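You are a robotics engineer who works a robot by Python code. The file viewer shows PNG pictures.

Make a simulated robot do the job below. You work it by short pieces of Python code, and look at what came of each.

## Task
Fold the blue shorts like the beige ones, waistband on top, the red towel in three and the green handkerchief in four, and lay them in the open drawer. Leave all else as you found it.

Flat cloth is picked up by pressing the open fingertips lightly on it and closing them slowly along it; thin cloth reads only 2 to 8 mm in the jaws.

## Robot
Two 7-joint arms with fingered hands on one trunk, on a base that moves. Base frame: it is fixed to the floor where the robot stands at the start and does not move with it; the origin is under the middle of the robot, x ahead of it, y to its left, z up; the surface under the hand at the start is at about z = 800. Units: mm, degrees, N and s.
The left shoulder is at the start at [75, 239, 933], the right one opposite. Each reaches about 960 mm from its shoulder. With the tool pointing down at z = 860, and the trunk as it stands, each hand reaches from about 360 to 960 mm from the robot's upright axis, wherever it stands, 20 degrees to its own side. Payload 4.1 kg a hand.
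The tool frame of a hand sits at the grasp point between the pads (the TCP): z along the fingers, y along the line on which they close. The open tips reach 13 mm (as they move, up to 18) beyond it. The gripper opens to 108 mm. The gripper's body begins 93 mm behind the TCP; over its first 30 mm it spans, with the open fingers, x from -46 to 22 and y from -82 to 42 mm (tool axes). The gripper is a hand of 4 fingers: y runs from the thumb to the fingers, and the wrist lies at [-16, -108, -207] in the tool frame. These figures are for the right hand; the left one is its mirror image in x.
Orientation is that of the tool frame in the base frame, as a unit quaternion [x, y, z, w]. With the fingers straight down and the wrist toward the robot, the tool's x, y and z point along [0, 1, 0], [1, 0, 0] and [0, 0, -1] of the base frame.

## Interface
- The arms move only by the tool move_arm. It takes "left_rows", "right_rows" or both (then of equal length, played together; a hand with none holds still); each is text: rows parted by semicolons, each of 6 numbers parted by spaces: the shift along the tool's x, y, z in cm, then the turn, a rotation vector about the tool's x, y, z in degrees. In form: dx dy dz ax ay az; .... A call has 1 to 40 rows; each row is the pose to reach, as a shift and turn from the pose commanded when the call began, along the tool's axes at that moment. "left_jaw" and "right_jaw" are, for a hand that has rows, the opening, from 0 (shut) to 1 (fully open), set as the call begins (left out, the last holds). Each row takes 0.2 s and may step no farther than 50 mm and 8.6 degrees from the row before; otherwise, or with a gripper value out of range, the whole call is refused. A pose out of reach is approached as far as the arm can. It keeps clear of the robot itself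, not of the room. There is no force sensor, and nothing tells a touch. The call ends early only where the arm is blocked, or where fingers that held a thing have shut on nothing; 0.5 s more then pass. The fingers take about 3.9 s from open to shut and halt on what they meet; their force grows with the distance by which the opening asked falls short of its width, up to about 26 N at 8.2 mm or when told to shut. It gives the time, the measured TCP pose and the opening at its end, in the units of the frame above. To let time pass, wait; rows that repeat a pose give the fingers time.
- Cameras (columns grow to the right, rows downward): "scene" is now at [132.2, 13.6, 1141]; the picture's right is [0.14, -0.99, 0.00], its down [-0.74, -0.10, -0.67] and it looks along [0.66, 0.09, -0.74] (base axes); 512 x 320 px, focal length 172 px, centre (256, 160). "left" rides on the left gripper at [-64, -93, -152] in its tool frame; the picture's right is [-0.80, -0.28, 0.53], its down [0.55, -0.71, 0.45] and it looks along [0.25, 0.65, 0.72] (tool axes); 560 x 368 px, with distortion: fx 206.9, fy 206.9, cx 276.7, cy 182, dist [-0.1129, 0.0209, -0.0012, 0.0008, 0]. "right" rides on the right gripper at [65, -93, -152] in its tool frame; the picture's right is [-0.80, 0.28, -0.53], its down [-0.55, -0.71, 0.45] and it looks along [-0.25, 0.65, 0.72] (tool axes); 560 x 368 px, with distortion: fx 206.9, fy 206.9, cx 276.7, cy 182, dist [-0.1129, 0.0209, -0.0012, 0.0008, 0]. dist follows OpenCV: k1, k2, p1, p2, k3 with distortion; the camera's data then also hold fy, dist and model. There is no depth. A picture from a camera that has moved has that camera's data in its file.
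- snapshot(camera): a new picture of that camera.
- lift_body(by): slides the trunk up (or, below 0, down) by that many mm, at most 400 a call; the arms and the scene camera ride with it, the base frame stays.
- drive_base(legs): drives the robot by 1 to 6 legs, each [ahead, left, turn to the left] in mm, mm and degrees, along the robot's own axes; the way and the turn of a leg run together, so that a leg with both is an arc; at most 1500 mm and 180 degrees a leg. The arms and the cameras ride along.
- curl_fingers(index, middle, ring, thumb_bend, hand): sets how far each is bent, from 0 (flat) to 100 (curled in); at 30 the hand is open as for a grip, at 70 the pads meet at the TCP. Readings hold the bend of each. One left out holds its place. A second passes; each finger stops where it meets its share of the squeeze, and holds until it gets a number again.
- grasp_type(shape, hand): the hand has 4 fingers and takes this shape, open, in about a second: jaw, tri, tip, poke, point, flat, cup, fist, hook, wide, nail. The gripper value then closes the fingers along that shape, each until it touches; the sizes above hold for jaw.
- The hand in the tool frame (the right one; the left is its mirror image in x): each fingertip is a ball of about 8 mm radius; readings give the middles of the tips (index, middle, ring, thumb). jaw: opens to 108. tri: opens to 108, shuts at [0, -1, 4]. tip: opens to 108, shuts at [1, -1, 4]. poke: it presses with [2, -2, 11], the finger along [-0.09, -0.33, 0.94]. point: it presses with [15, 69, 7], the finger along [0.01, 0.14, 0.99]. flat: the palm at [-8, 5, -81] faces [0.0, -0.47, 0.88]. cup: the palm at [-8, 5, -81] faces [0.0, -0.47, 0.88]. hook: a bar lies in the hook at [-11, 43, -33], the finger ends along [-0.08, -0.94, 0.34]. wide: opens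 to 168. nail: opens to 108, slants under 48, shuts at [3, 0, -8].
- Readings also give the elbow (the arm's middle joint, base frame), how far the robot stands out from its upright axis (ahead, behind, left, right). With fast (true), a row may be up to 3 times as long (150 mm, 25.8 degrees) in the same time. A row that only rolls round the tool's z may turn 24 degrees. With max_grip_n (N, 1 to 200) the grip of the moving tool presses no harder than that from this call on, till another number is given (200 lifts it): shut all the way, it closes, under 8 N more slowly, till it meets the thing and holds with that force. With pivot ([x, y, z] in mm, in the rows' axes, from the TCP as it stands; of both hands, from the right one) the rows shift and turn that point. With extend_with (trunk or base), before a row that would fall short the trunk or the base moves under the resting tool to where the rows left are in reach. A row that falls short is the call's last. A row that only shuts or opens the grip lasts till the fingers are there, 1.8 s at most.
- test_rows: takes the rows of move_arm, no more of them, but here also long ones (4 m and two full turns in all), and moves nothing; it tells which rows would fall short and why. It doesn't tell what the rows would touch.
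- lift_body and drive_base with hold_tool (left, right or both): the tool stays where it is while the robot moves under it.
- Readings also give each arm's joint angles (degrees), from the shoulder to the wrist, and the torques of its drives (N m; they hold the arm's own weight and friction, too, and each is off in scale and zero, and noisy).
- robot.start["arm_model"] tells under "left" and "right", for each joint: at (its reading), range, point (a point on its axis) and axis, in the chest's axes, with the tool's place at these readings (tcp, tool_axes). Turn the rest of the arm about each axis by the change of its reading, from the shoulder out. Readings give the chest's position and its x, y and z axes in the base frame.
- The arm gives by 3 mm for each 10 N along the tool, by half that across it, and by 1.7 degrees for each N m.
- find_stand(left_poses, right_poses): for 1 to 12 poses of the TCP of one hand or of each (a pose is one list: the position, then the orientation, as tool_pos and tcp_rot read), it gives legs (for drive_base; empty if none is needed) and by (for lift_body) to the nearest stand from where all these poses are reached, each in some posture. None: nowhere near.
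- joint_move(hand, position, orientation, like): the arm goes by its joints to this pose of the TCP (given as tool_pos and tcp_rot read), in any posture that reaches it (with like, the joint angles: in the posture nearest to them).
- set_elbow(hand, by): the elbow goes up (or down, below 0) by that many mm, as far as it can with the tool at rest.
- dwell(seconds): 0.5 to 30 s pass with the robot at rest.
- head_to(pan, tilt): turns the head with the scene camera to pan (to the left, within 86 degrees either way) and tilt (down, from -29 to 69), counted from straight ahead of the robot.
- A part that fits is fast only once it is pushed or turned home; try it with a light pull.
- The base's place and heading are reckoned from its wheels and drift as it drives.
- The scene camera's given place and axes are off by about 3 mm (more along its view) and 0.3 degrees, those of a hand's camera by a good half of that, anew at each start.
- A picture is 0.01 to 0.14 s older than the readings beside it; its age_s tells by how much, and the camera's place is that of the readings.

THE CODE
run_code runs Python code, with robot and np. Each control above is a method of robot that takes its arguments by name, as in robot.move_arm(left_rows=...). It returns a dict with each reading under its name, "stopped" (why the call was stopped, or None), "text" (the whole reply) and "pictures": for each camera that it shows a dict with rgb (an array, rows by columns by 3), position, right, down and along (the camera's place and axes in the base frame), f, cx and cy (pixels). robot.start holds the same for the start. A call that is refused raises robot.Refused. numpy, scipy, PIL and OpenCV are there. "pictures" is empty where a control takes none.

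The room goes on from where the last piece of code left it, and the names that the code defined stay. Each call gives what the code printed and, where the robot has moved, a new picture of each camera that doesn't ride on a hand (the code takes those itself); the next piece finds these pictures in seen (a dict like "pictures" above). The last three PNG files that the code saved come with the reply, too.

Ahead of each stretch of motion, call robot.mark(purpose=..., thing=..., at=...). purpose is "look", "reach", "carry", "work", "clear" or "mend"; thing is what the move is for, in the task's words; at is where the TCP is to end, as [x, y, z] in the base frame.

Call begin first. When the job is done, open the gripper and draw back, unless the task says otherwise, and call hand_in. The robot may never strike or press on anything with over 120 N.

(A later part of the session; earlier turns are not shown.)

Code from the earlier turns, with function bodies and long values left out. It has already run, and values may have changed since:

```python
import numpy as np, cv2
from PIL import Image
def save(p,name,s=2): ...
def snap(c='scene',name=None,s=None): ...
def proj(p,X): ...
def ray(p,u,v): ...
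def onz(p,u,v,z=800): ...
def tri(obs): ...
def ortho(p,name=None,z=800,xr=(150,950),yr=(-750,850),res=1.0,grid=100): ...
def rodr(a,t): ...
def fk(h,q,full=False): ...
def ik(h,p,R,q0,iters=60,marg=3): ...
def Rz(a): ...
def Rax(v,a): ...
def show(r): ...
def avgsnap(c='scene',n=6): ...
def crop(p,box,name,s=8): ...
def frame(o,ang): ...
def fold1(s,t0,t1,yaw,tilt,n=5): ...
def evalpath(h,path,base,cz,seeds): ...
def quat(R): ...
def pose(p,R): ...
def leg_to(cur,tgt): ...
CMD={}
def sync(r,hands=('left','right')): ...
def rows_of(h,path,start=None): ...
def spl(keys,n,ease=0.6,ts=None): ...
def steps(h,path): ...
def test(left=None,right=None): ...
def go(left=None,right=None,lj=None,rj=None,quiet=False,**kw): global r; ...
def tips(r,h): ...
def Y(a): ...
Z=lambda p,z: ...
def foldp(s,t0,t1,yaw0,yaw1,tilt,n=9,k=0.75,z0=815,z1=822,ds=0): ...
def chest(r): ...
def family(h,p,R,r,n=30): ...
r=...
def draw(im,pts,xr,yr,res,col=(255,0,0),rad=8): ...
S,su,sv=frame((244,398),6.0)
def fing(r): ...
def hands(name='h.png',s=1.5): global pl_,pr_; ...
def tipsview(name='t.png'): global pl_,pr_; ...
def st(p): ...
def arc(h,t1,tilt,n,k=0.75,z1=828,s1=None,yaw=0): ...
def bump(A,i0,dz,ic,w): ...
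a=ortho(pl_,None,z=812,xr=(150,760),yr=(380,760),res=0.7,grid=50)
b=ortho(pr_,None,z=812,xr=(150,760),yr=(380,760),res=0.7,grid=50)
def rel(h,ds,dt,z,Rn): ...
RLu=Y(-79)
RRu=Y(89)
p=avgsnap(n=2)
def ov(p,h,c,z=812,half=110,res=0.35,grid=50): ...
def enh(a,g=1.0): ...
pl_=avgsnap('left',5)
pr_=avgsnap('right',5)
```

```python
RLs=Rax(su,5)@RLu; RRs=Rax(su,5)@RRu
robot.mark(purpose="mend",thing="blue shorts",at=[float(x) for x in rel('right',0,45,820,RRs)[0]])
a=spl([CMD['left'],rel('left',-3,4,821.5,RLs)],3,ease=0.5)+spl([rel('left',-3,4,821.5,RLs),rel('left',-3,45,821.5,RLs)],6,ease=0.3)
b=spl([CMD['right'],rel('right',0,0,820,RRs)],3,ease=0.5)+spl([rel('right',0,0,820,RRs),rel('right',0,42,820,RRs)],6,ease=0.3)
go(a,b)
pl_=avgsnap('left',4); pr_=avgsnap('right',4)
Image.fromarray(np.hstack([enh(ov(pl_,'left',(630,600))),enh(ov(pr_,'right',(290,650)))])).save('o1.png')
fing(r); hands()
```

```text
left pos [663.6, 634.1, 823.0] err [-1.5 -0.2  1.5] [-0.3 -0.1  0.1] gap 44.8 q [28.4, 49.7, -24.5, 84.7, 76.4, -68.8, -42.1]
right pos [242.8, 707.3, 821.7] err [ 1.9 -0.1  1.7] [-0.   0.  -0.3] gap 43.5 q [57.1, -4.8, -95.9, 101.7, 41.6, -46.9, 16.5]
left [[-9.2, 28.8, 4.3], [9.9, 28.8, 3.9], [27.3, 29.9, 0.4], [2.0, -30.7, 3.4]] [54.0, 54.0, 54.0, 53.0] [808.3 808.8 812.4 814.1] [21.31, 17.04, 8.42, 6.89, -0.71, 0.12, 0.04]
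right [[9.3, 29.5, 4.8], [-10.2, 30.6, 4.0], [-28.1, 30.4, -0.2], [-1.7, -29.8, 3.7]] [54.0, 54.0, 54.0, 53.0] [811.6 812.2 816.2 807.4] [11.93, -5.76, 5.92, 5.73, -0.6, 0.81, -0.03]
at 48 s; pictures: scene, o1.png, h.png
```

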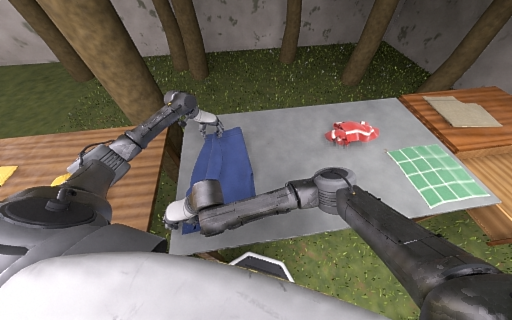

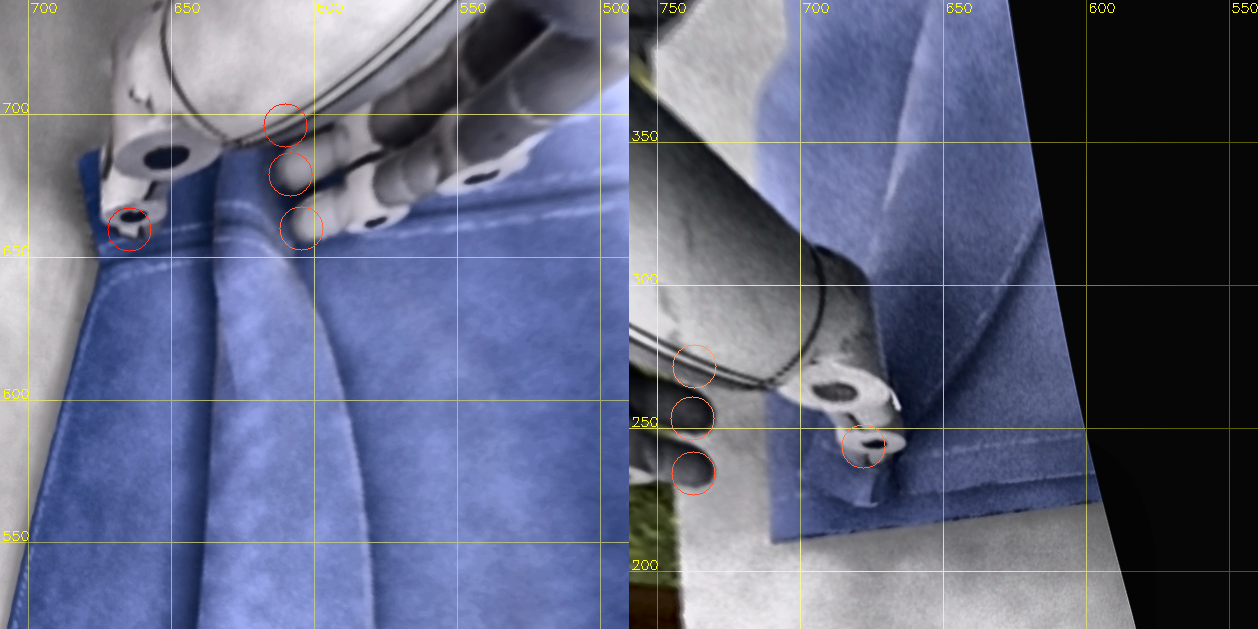

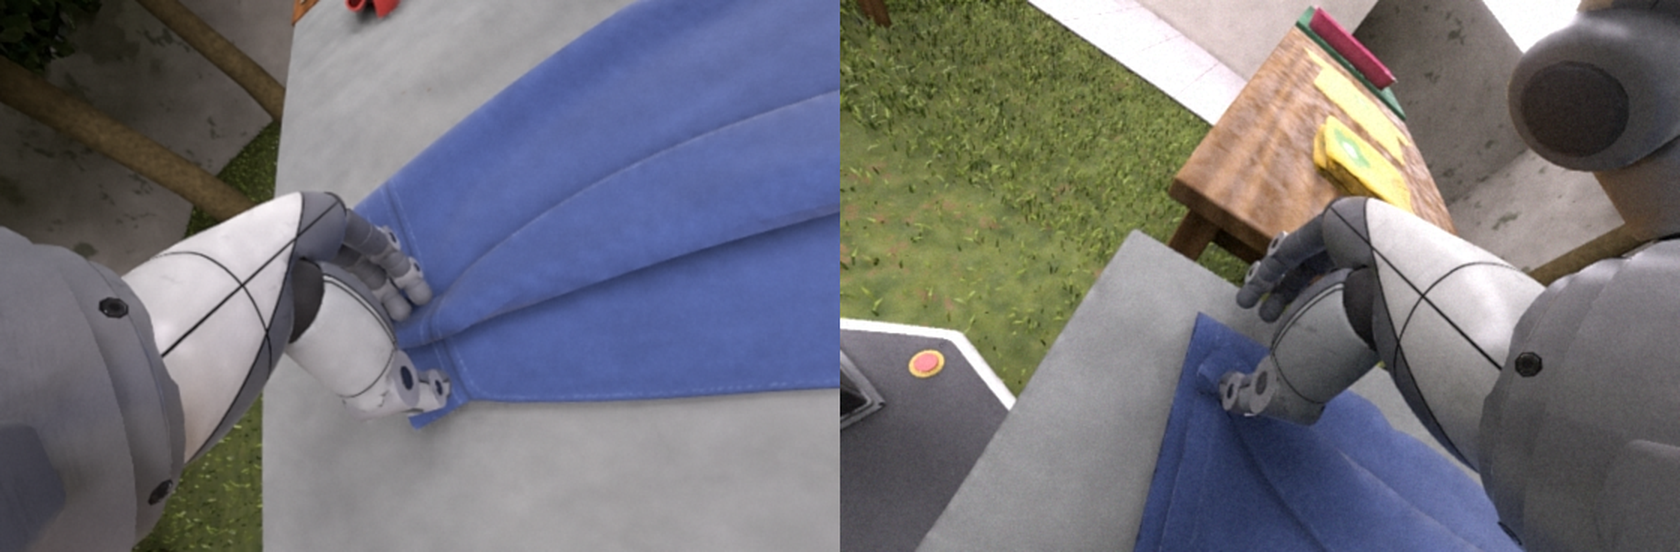

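```python
robot.mark(purpose="mend",thing="blue shorts",at=[float(x) for x in rel('right',0,40,880,RRu)[0]])
a=spl([CMD['left'],rel('left',0,0,850,RLs),rel('left',-40,-20,900,RLu)],11,ease=0.5)
b=spl([CMD['right'],rel('right',-2,38,820.5,RRs)],6,ease=0.2)+spl([rel('right',-2,38,820.5,RRs),rel('right',0,40,850,RRs),rel('right',15,10,890,RRu)],5,ease=0.3)
go(a,b)
pl_=avgsnap('left',4); pr_=avgsnap('right',4); p=avgsnap(n=3)
def ov2(ps,xr,yr,z=810,res=0.7,name='o1.png',e=True,grid=50):
    ims=[ortho(q,None,z=z,xr=xr,yr=yr,res=res,grid=0) for q in ps]
    out=[]
    for im in ims:
        if e: im=enh(im)
        if grid:
            o=im.copy()
            for x in range(int(np.ceil(xr[0]/grid)*grid),int(xr[1]),grid):
                rr=int((xr[1]-x)/res); cv2.line(o,(0,rr),(im.shape[1],rr),(255,255,0),1)
                for k in (im,o): cv2.putText(k,str(x),(2,rr-2),0,0.4,(255,255,0),1)
            for y in range(int(np.ceil(yr[0]/grid)*grid),int(yr[1]),grid):
                c=int((yr[1]-y)/res); cv2.line(o,(c,0),(c,im.shape[0]),(255,255,0),1)
                for k in (im,o): cv2.putText(k,str(y),(c+2,12),0,0.4,(255,255,0),1)
            im=cv2.addWeighted(im,0.72,o,0.28,0)
        out.append(im)
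    Image.fromarray(np.hstack(out)).save(name)
ov2([p,pl_,pr_],(150,760),(380,770)); hands()
```

```text
left pos [625.9, 610.1, 901.1] err [-1.5 -0.1  1.1] [-0.   0.2  0.3] gap 42.9 q [24.9, 54.4, -19.1, 100.7, 79.4, -70.9, -31.5]
right pos [257.0, 719.0, 892.5] err [2.2 0.1 2.5] [ 0.1 -0.  -0.4] gap 43.2 q [73.6, -7.3, -92.7, 104.5, 50.6, -49.6, 25.3]
at 50 s; pictures: scene, o1.png, h.png
```

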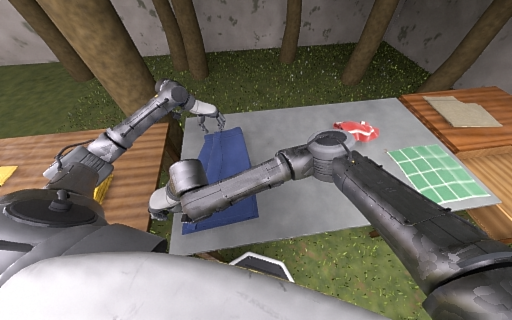

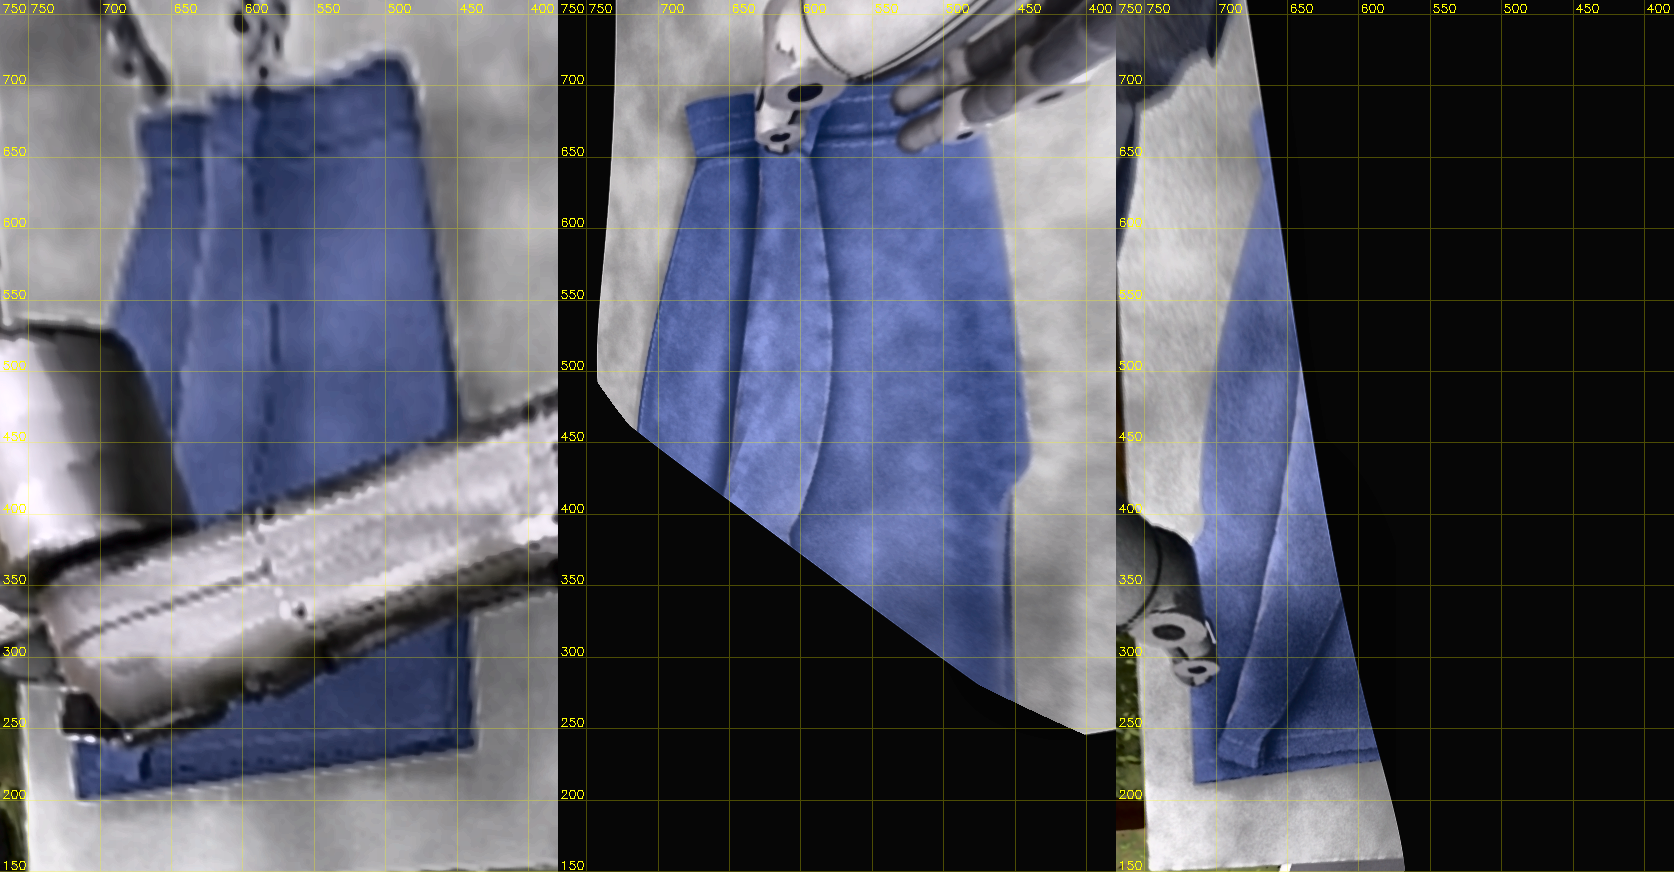

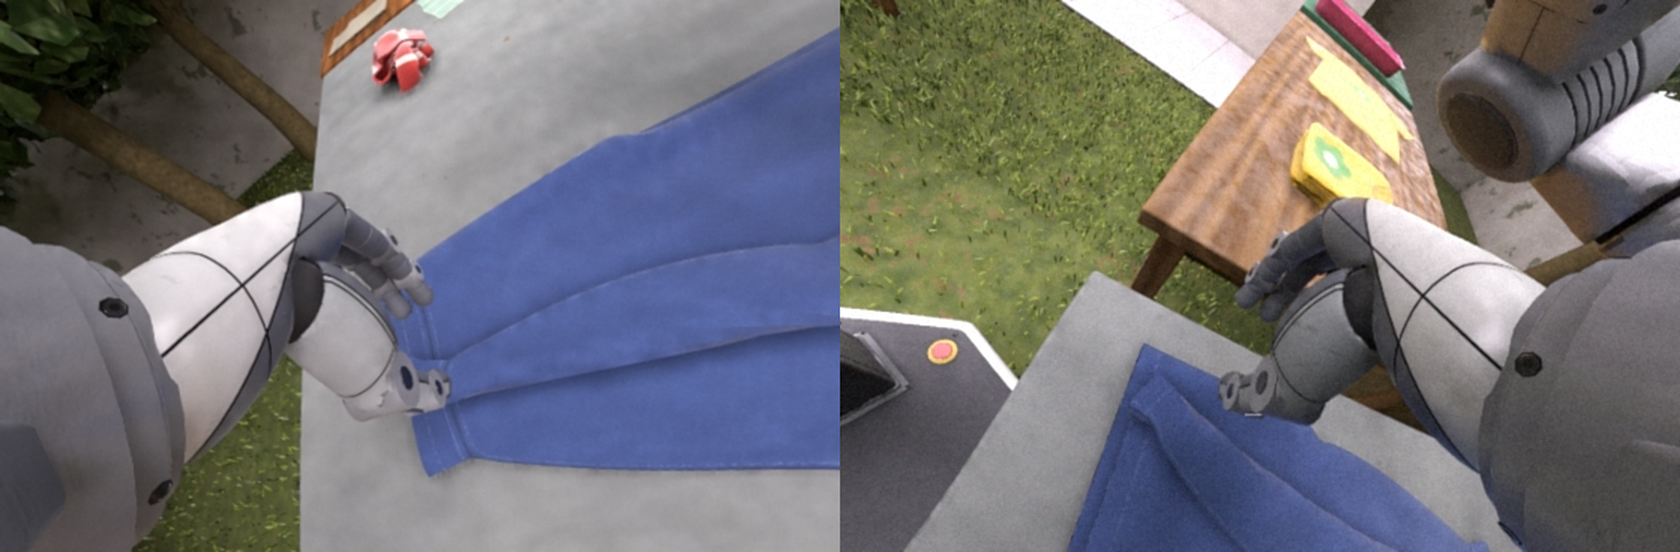

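```python
BIAS={'left':np.array([-1.3,0,1.0]),'right':np.array([2.0,0,2.2])}
def spread_pose(h,anchor,w,gap,za,zs,thumb_anchor):
    # anchor: xy of anchoring tip(s); w: unit stroke direction; za, zs: heights of the tips' undersides
    sp=gap+15.5
    zt=3.3 if gap<50 else 3.3-(gap-50)/58*1.4
    tT=np.array([0,-sp/2,zt]); tF=np.array([0,sp/2,4.1])
    ydir=w if thumb_anchor else -w
    Rb=Y(np.degrees(np.arctan2(ydir[1],ydir[0])))
    ta,ts=(tT,tF) if thumb_anchor else (tF,tT)
    ax=np.cross([0,0,1],w)
    best=min(np.arange(-15,15,0.05),key=lambda a:abs((Rax(ax,a)@Rb@(ts-ta))[2]-(zs-za)))
    R=Rax(ax,best)@Rb
    return (np.array([anchor[0],anchor[1],za+8])-R@ta-BIAS[h],R)
w=np.array([0.14,0.99,0]); w/=np.linalg.norm(w)
aL=np.array([565,590,0])-31.5*w; aR=np.array([386,615,0])-31.5*w
L0=spread_pose('left',aL,w,16,803.5,807.5,False); R0_=spread_pose('right',aR,w,16,803.5,807.5,True)
up=lambda P_,d:(P_[0]+np.array([0,0,d]),P_[1])
a=spl([CMD['left'],up(L0,22)],9); b=spl([CMD['right'],up(R0_,22)],9)
gaps=[min(108,16+5.5*(i+1)) for i in range(17)]
SL=[spread_pose('left',aL,w,g,803.5,807.5,False) for g in gaps]; SR=[spread_pose('right',aR,w,g,803.5,807.5,True) for g in gaps]
t=test(a+[L0]+SL,b+[R0_]+SR)
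if t['text'].startswith('every'):
    robot.mark(purpose="mend",thing="blue shorts",at=[float(x) for x in L0[0]])
    go(a,b,lj=16/108,rj=16/108)
    pl_=avgsnap('left',4); pr_=avgsnap('right',4)
    Image.fromarray(np.hstack([enh(ov(pl_,'left',(540,600))),enh(ov(pr_,'right',(380,620)))])).save('o1.png'); fing(r)
```

```text
L step [22.  3.]
R step [27.1  1.7]
every row is in reach
left fingertips at the last pose, as now bent (base frame): [[556.0, 592.0, 811.0], [574.0, 590.0, 812.0], [593.0, 586.0, 816.0], [575.0, 649.0, 814.0]]
right fingertips at the last pose, as now bent (base frame): [[385.0, 674.0, 813.0], [404.0, 673.0, 814.0], [422.0, 670.0, 818.0], [388.0, 614.0, 812.0]]
left pos [562.5, 574.0, 838.9] err [-1.5  0.1  0.7] [ 0.  -0.  -0.1] gap 16.3 q [25.2, 50.9, -28.5, 103.5, 77.7, -74.7, -42.8]
right pos [384.0, 598.2, 838.4] err [ 2.3 -0.5  1.4] [-0.1  0.2 -0.1] gap 13.8 q [68.2, 10.1, -93.9, 98.8, 57.3, -30.2, 8.4]
left [[-8.3, 14.4, 4.6], [10.6, 15.5, 4.6], [27.3, 16.3, 0.1], [-0.6, -17.4, 3.7]] [65.0, 64.0, 64.0, 64.0] [824.8 824.7 829.2 829. ] [20.18, 14.74, 9.89, 7.73, -0.3, 0.66, -0.03]
right [[8.5, 16.2, 4.8], [-10.1, 15.2, 3.5], [-26.9, 16.2, 0.2], [0.1, -17.7, 4.9]] [64.0, 64.0, 64.0, 65.0] [828.1 829.2 832.6 822.9] [17.71, -0.56, 7.2, 4.15, -0.52, 0.86, -0.06]
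at 53 s; pictures: scene, o1.png
```

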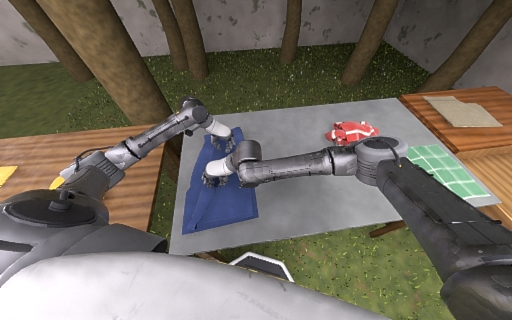

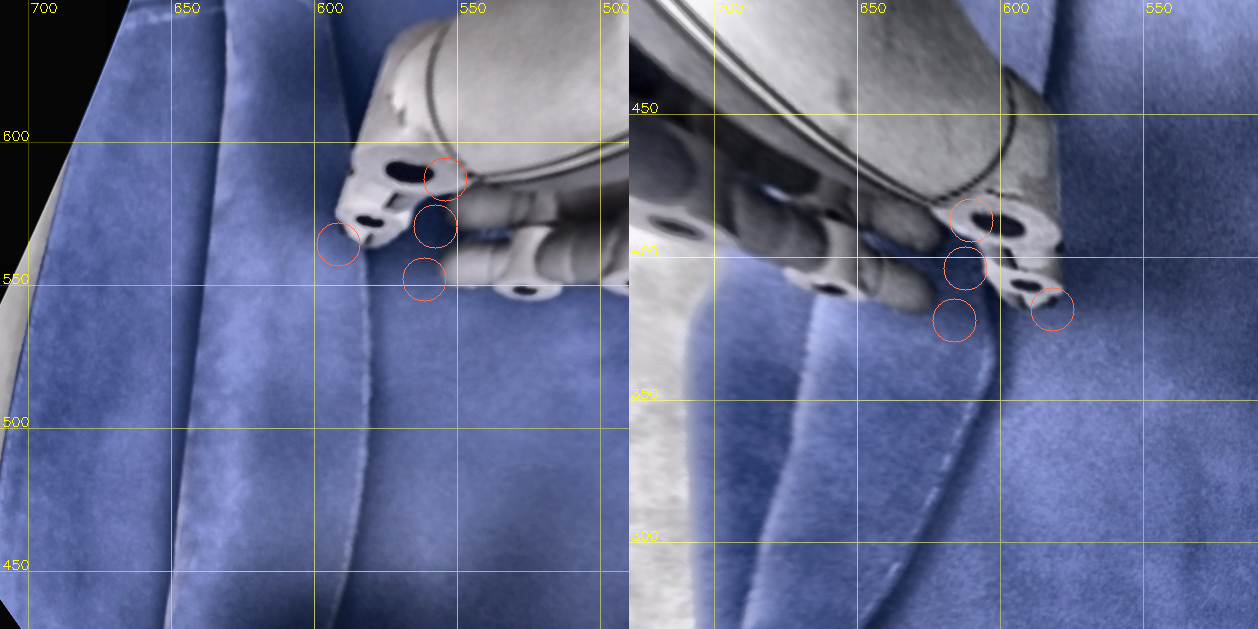

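```python
BIAS['right']=np.array([2.0,-2,0.9]); BIAS['left']=np.array([-1.3,-1,0.7])
L0=spread_pose('left',aL,w,16,803.5,807.3,False); R0_=spread_pose('right',aR,w,16,803.8,807.3,True)
SL=[spread_pose('left',aL,w,g,803.5,807.3,False) for g in gaps]; SR=[spread_pose('right',aR,w,g,803.3,807.5,True) for g in gaps]
go(spl([CMD['left'],L0],4,ease=1),spl([CMD['right'],R0_],4,ease=1)); fing(r)
go(SL,SR,lj=1,rj=1); fing(r)
pl_=avgsnap('left',4); pr_=avgsnap('right',4); p=avgsnap(n=3)
ov2([p,pl_,pr_],(150,760),(380,770)); hands()
```

```text
left pos [562.6, 574.2, 817.5] err [-1.4 -0.7  1.1] [-0.1  0.2 -0.1] gap 16.3 q [24.4, 49.6, -29.2, 101.0, 77.2, -73.0, -45.3]
right pos [383.5, 599.7, 819.3] err [ 1.8 -1.1  3. ] [ 0.2  0.1 -0.1] gap 14.1 q [67.0, 8.8, -95.1, 96.2, 57.1, -29.5, 7.3]
left [[-8.3, 14.4, 4.6], [10.3, 14.5, 4.1], [27.3, 16.3, 0.1], [-0.6, -17.4, 3.7]] [65.0, 64.0, 64.0, 64.0] [803.6 804.1 807.8 807.4] [19.2, 14.63, 9.62, 8.64, -0.29, 0.68, -0.07]
right [[8.5, 16.2, 4.8], [-10.1, 15.2, 3.5], [-26.9, 16.2, 0.2], [0.3, -16.5, 4.4]] [64.0, 64.0, 64.0, 65.0] [808.8 809.9 813.3 804.6] [16.78, -1.01, 5.39, 3.36, -0.08, 0.53, -0.06]
left pos [569.1, 620.3, 817.1] err [-1.4 -0.6  1.4] [ 0.1  0.3 -0.1] gap 103.0 q [20.6, 53.1, -23.9, 98.2, 85.5, -72.0, -54.3]
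right pos [390.3, 646.2, 817.1] err [ 2.1 -0.6  1.6] [ 0.1  0.2 -0.1] gap 108.2 q [71.2, 0.0, -95.8, 88.6, 60.8, -33.3, 9.1]
left [[-8.1, 61.3, 3.5], [9.1, 61.2, 3.3], [28.1, 62.3, 0.0], [7.2, -60.8, 2.4]] [31.0, 30.0, 30.0, 31.0] [804.8 804.9 808.1 807.5] [18.93, 17.38, 9.68, 8.06, -0.4, 0.46, 0.02]
right [[8.7, 60.4, 4.2], [-9.6, 61.9, 4.2], [-28.4, 62.7, -0.3], [-7.3, -60.4, 0.9]] [31.0, 30.0, 30.0, 7.0] [808.1 808.1 812.5 805. ] [17.18, -1.44, 6.37, 3.36, -0.25, 0.84, -0.09]
at 58 s; pictures: scene, o1.png, h.png
```

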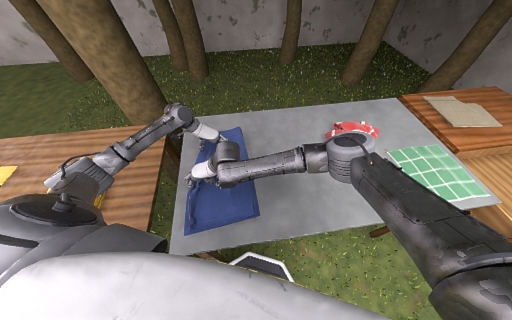

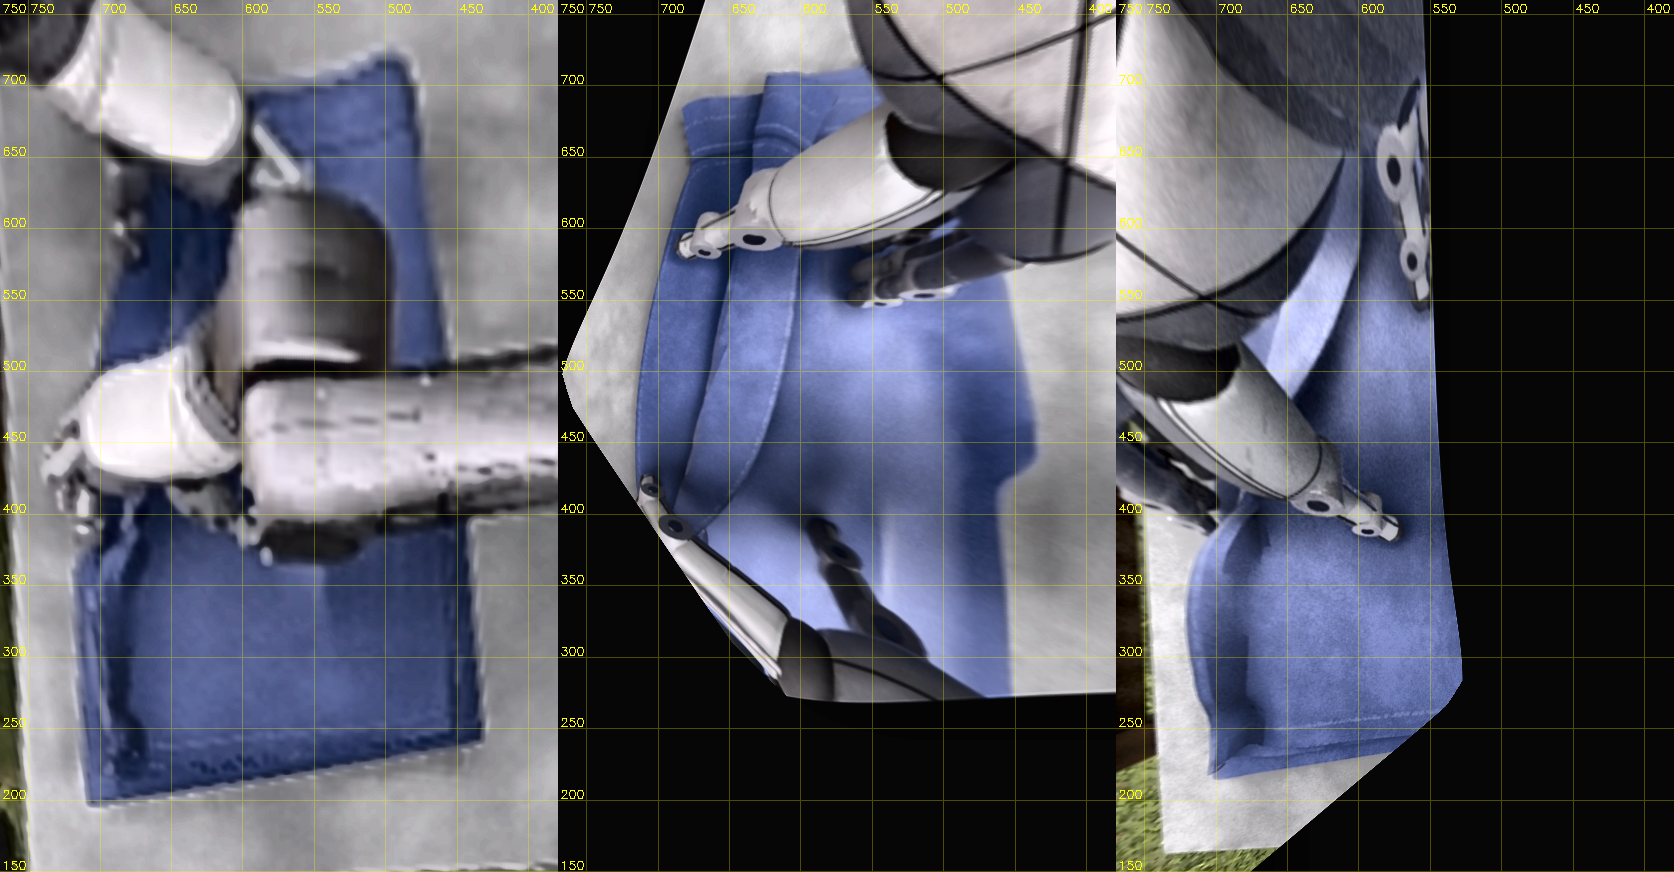

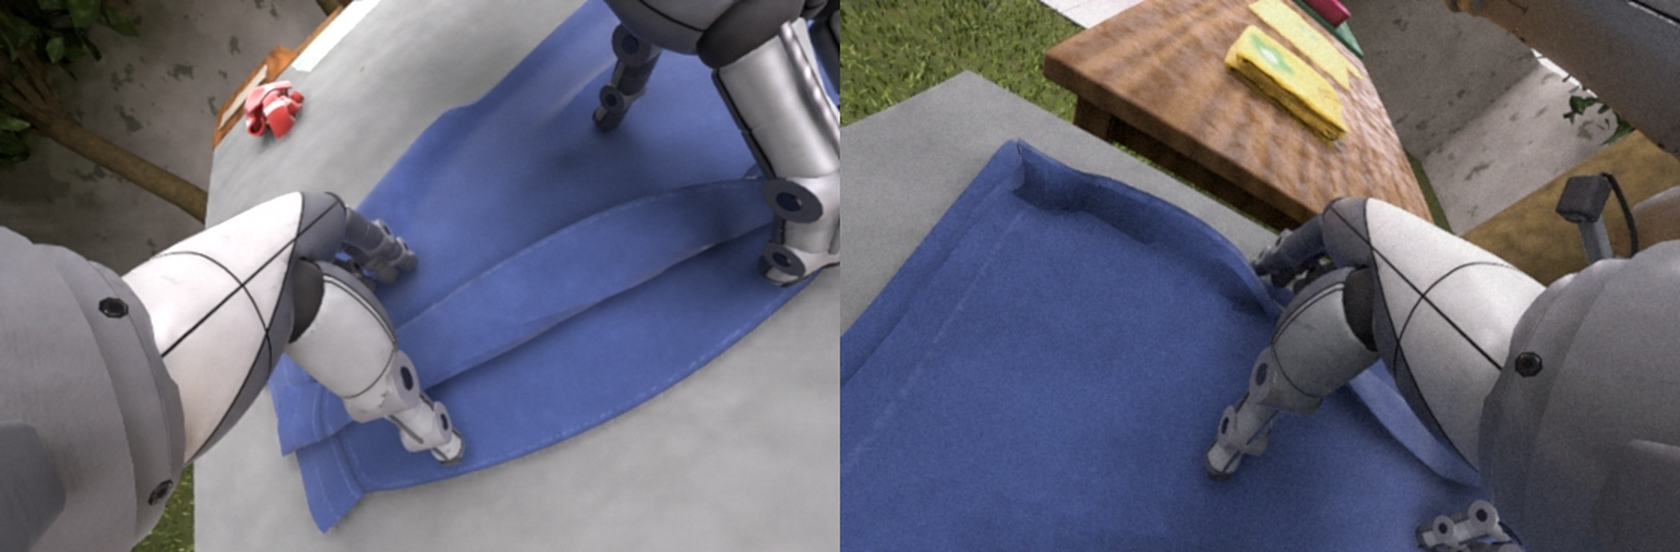

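```python
def pinch_pose(h,fing_xy,w,gap,zf,zt):
    # fingers stay at fing_xy, thumb (on the -w side) comes toward them
    sp=gap+15.5; ztt=3.3 if gap<50 else 3.3-(gap-50)/58*1.4
    tT=np.array([0,-sp/2,ztt]); tF=np.array([0,sp/2,4.1]); Rb=Y(np.degrees(np.arctan2(w[1],w[0]))); ax=np.cross([0,0,1],w)
    best=min(np.arange(-6,6,0.05),key=lambda a:abs((Rax(ax,a)@Rb@(tT-tF))[2]-(zt-zf))); R=Rax(ax,best)@Rb
    return (np.array([fing_xy[0],fing_xy[1],zf+8])-R@tF-BIAS[h],R)
BIAS['right']=np.array([2.0,-0.6,1.4])
f0=np.array(r['right_tool_pos'])+61.5*w
PR=[pinch_pose('right',f0,w,max(0,108-5.5*(i+1)),807.8,810) for i in range(20)]
PR=[(p_,R_) for p_,R_ in PR]
print(steps('right',PR))
robot.mark(purpose="mend",thing="blue shorts",at=[float(x) for x in PR[-1][0]])
go(None,PR+[PR[-1]]*2,rj=0); fing(r)
hands()
```

```text
(np.float64(3.991219855892147), np.float64(2.999999999999807))
right pos [397.8, 700.2, 820.6] err [ 1.9 -0.2  1.4] [ 0.3  0.3 -0.1] gap 27.8 q [77.0, -12.1, -94.8, 75.7, 70.7, -40.2, 5.8]
left [[-8.1, 61.3, 3.5], [10.6, 60.8, 3.5], [28.1, 62.3, 0.0], [7.2, -60.8, 2.4]] [31.0, 30.0, 30.0, 31.0] [804.6 804.5 807.9 807.5] [18.46, 16.73, 10.08, 8.13, -0.29, 0.56, 0.01]
right [[7.2, 59.1, 4.8], [-9.0, 1.0, 5.2], [-26.8, 0.0, 0.3], [-0.2, -13.6, 4.0]] [31.0, 71.0, 72.0, 67.0] [802.7 807.3 812.1 809.8] [15.97, -0.97, 6.57, 1.93, -0.51, 0.74, -0.01]
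at 64 s; pictures: scene, h.png
```

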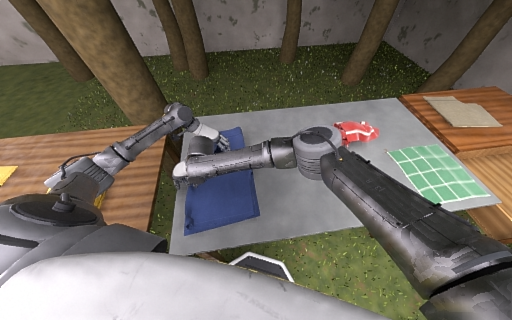

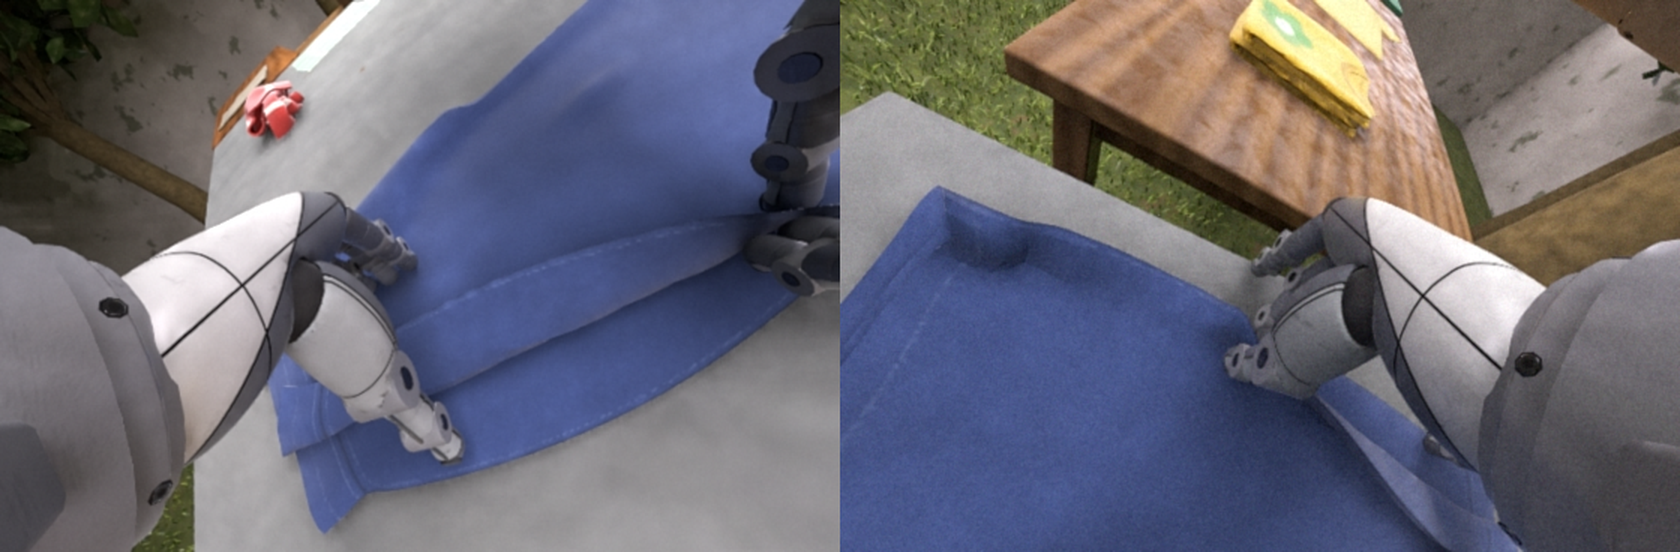

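```python
p0,Rr=CMD['right']
tgt=(p0+np.array([6,4,34]),Rr)
robot.mark(purpose="mend",thing="blue shorts",at=[float(x) for x in tgt[0]])
go(None,spl([CMD['right'],tgt],5)); fing(r)
pl_=avgsnap('left',4); pr_=avgsnap('right',4); p=avgsnap(n=3)
ov2([p,pl_,pr_],(150,760),(380,770)); hands()
```

```text
right pos [403.9, 704.2, 854.5] err [ 2.  -0.2  1.3] [ 0.3  0.3 -0.1] gap 18.9 q [80.0, -11.3, -91.6, 77.6, 72.6, -42.7, 6.0]
left [[-8.1, 61.3, 3.5], [10.5, 62.1, 3.8], [28.1, 62.3, 0.0], [7.2, -60.8, 2.4]] [31.0, 30.0, 30.0, 31.0] [804.5 804.1 807.8 807.4] [19.4, 16.76, 9.99, 8.16, -0.22, 0.55, 0.01]
right [[8.9, 52.2, 6.2], [-10.3, -2.5, 4.0], [-26.8, 20.2, -0.1], [3.0, 0.5, 2.2]] [34.0, 73.0, 61.0, 70.0] [835.9 842.7 844.7 844.3] [16.37, 0.5, 6.62, 2.25, -0.43, 0.76, -0.12]
at 67 s; pictures: scene, o1.png, h.png
```

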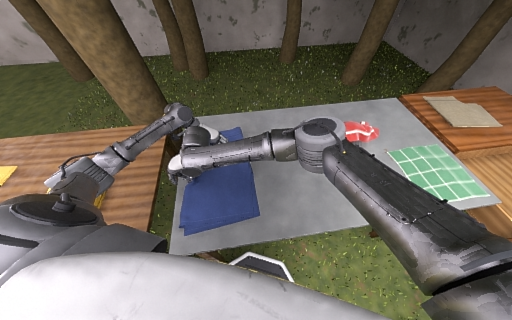

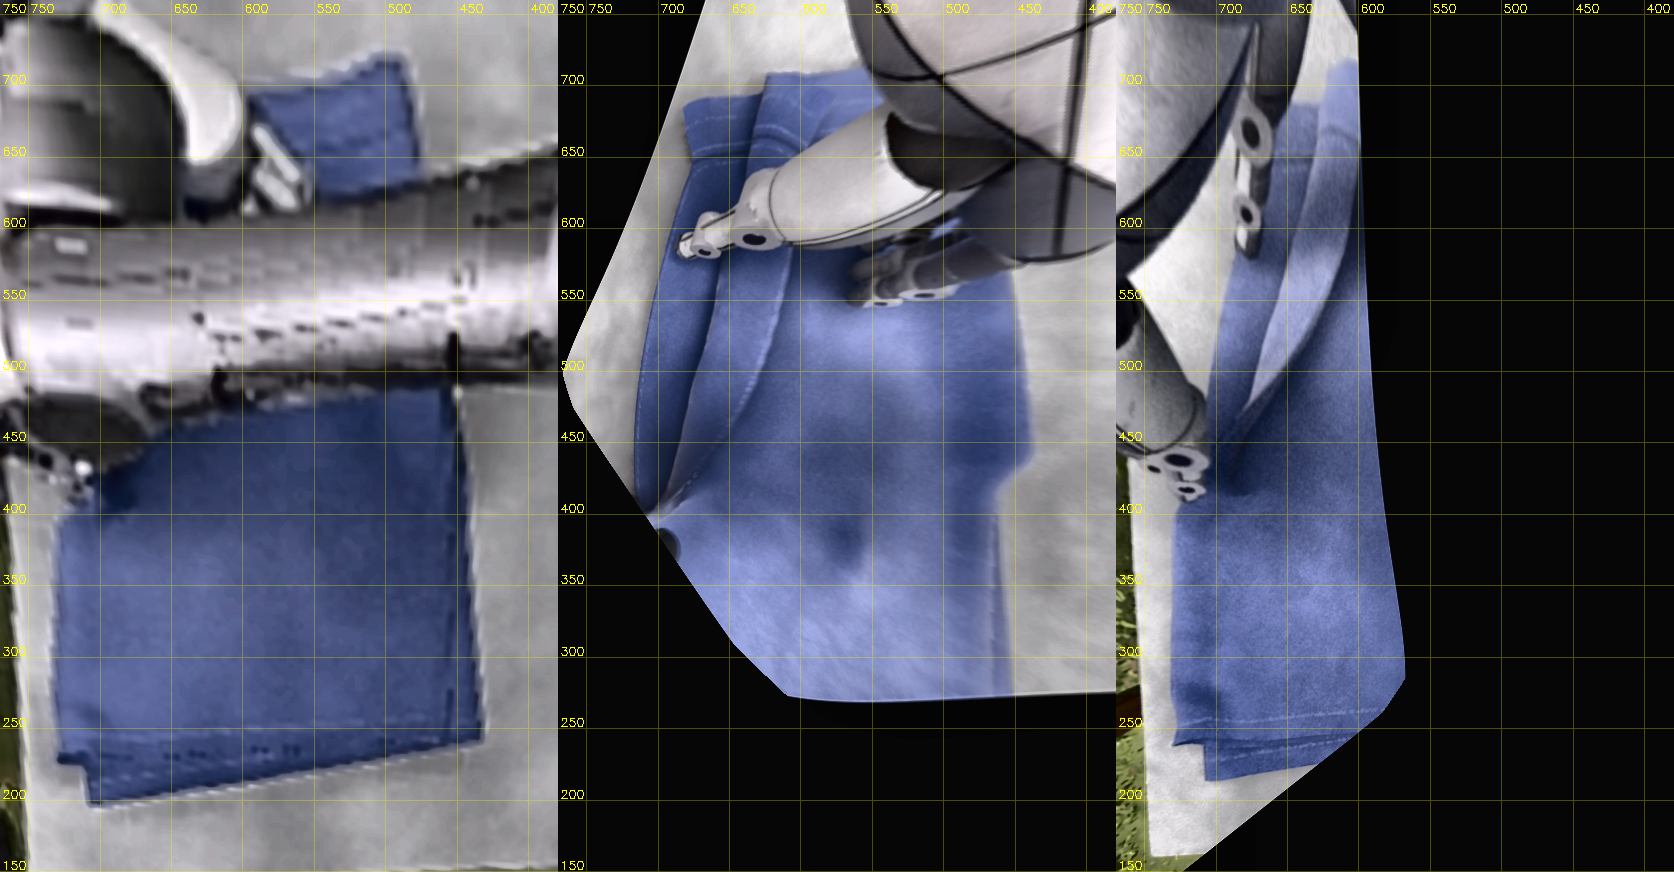

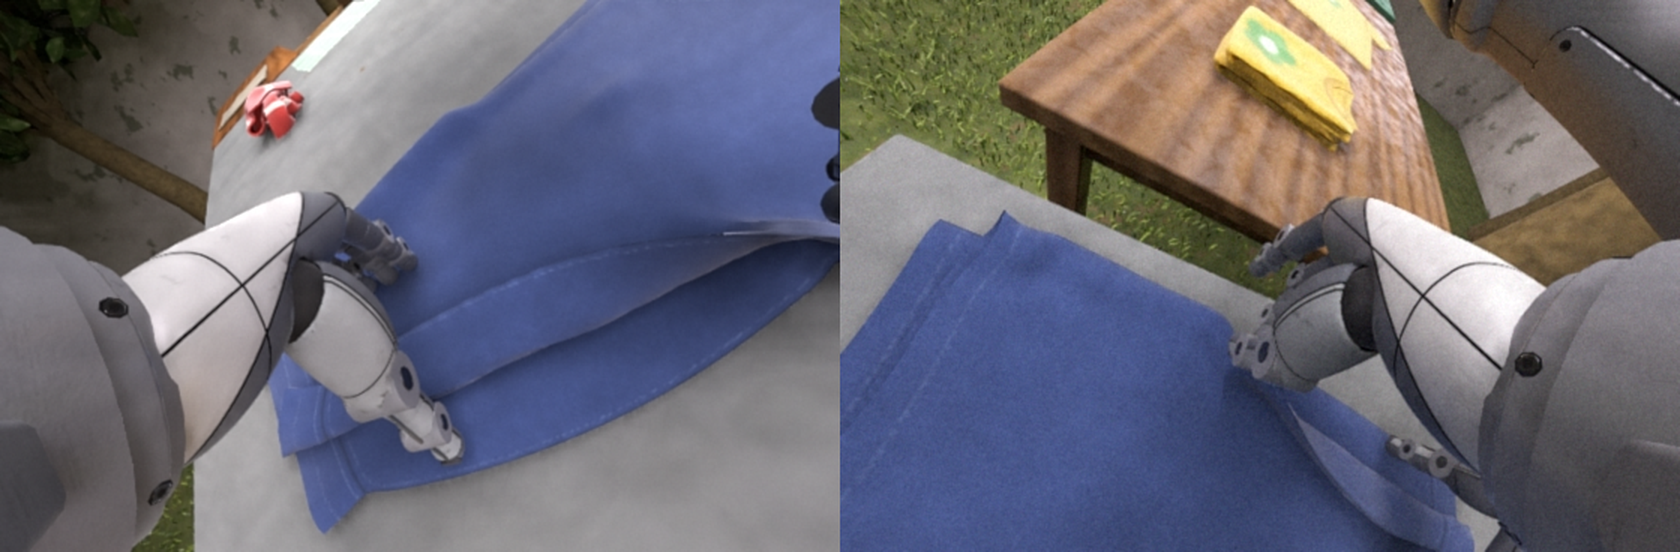

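```python
Rp=Rax([0,1,0],11)@Rax([1,0,0],7)@Y(-95)
def tipat(h,R,tip,xyz): return (np.array(xyz,float)+[0,0,8]-R@np.array(tip,float)-BIAS[h],R)
tm=[10,43,4]
print(np.round((Rp@np.array([[-8.5,43,4],[10,43,4],[27.5,43,0],[4,-43,3]]).T).T,1))
BIAS['left']=np.array([-1.3,0,0.9])
p0,Rr=CMD['left']
A1=spl([CMD['left'],(p0+[0,0,14],Rr)],2,ease=0)
A2=spl([A1[-1],tipat('left',Rp,tm,(530,570,816)),tipat('left',Rp,tm,(503,592,807.5))],7,ease=0.3)
keys=[A2[-1]]+[tipat('left',Rp,tm,x) for x in [(503,640,807.5),(510,680,807.5),(535,686,807.5),(570,678,807.5),(625,662,808),(680,652,808.5),(712,660,809)]]
A3=spl(keys,24,ease=0.2)
t=test(A1+A2+A3)
```

```text
[[-13.7 -41.3  -6.6]
 [  4.3 -42.9 -10.3]
 [ 22.2 -44.9  -9.9]
 [  8.   42.5   0.7]]
L step [15.7  3.2]
every row is in reach
left fingertips at the last pose, as now bent (base frame): [[693.0, 644.0, 820.0], [710.0, 641.0, 815.0], [728.0, 639.0, 815.0], [721.0, 763.0, 830.0]]
at 69 s; pictures: scene
```

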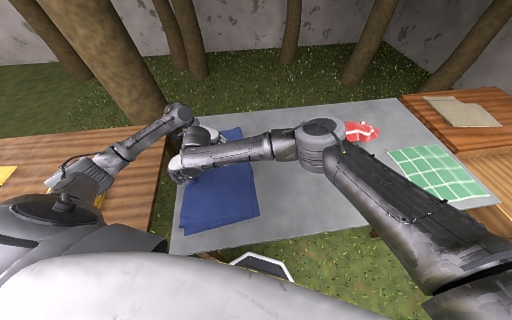

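```python
robot.mark(purpose="mend",thing="blue shorts",at=[float(x) for x in A3[-1][0]])
go(A1,quiet=True)
go(A2+A3[:11],lj=0.66); fing(r); print(np.round(tips(r,'left')))
pl_=avgsnap('left',4); pr_=avgsnap('right',4); p=avgsnap(n=3)
ov2([p,pl_,pr_],(150,760),(380,770)); hands()
```

```text
left pos [550.6, 724.7, 826.1] err [-1.  -0.7  1.2] [-0.1 -0.   0. ] gap 72.0 q [18.7, 60.5, -21.6, 92.7, 94.6, -81.5, -55.5]
left [[-9.1, 42.6, 3.0], [10.2, 44.0, 3.5], [28.5, 43.5, 0.0], [5.0, -44.2, 2.5]] [43.0, 43.0, 44.0, 43.0] [812.7 808.2 808.  819.2] [17.9, 20.22, 10.11, 6.56, -0.14, 0.19, -0.1]
right [[8.3, 47.0, 7.7], [-10.8, -1.7, 2.6], [-26.4, 26.5, 0.1], [5.3, 11.1, -4.2]] [37.0, 73.0, 57.0, 76.0] [834.7 843.9 843.9 849.7] [16.51, 0.13, 6.84, 2.22, -0.45, 0.71, -0.01]
[[537. 684. 821.]
 [555. 681. 816.]
 [574. 679. 816.]
 [560. 768. 827.]]
at 76 s; pictures: scene, o1.png, h.png
```

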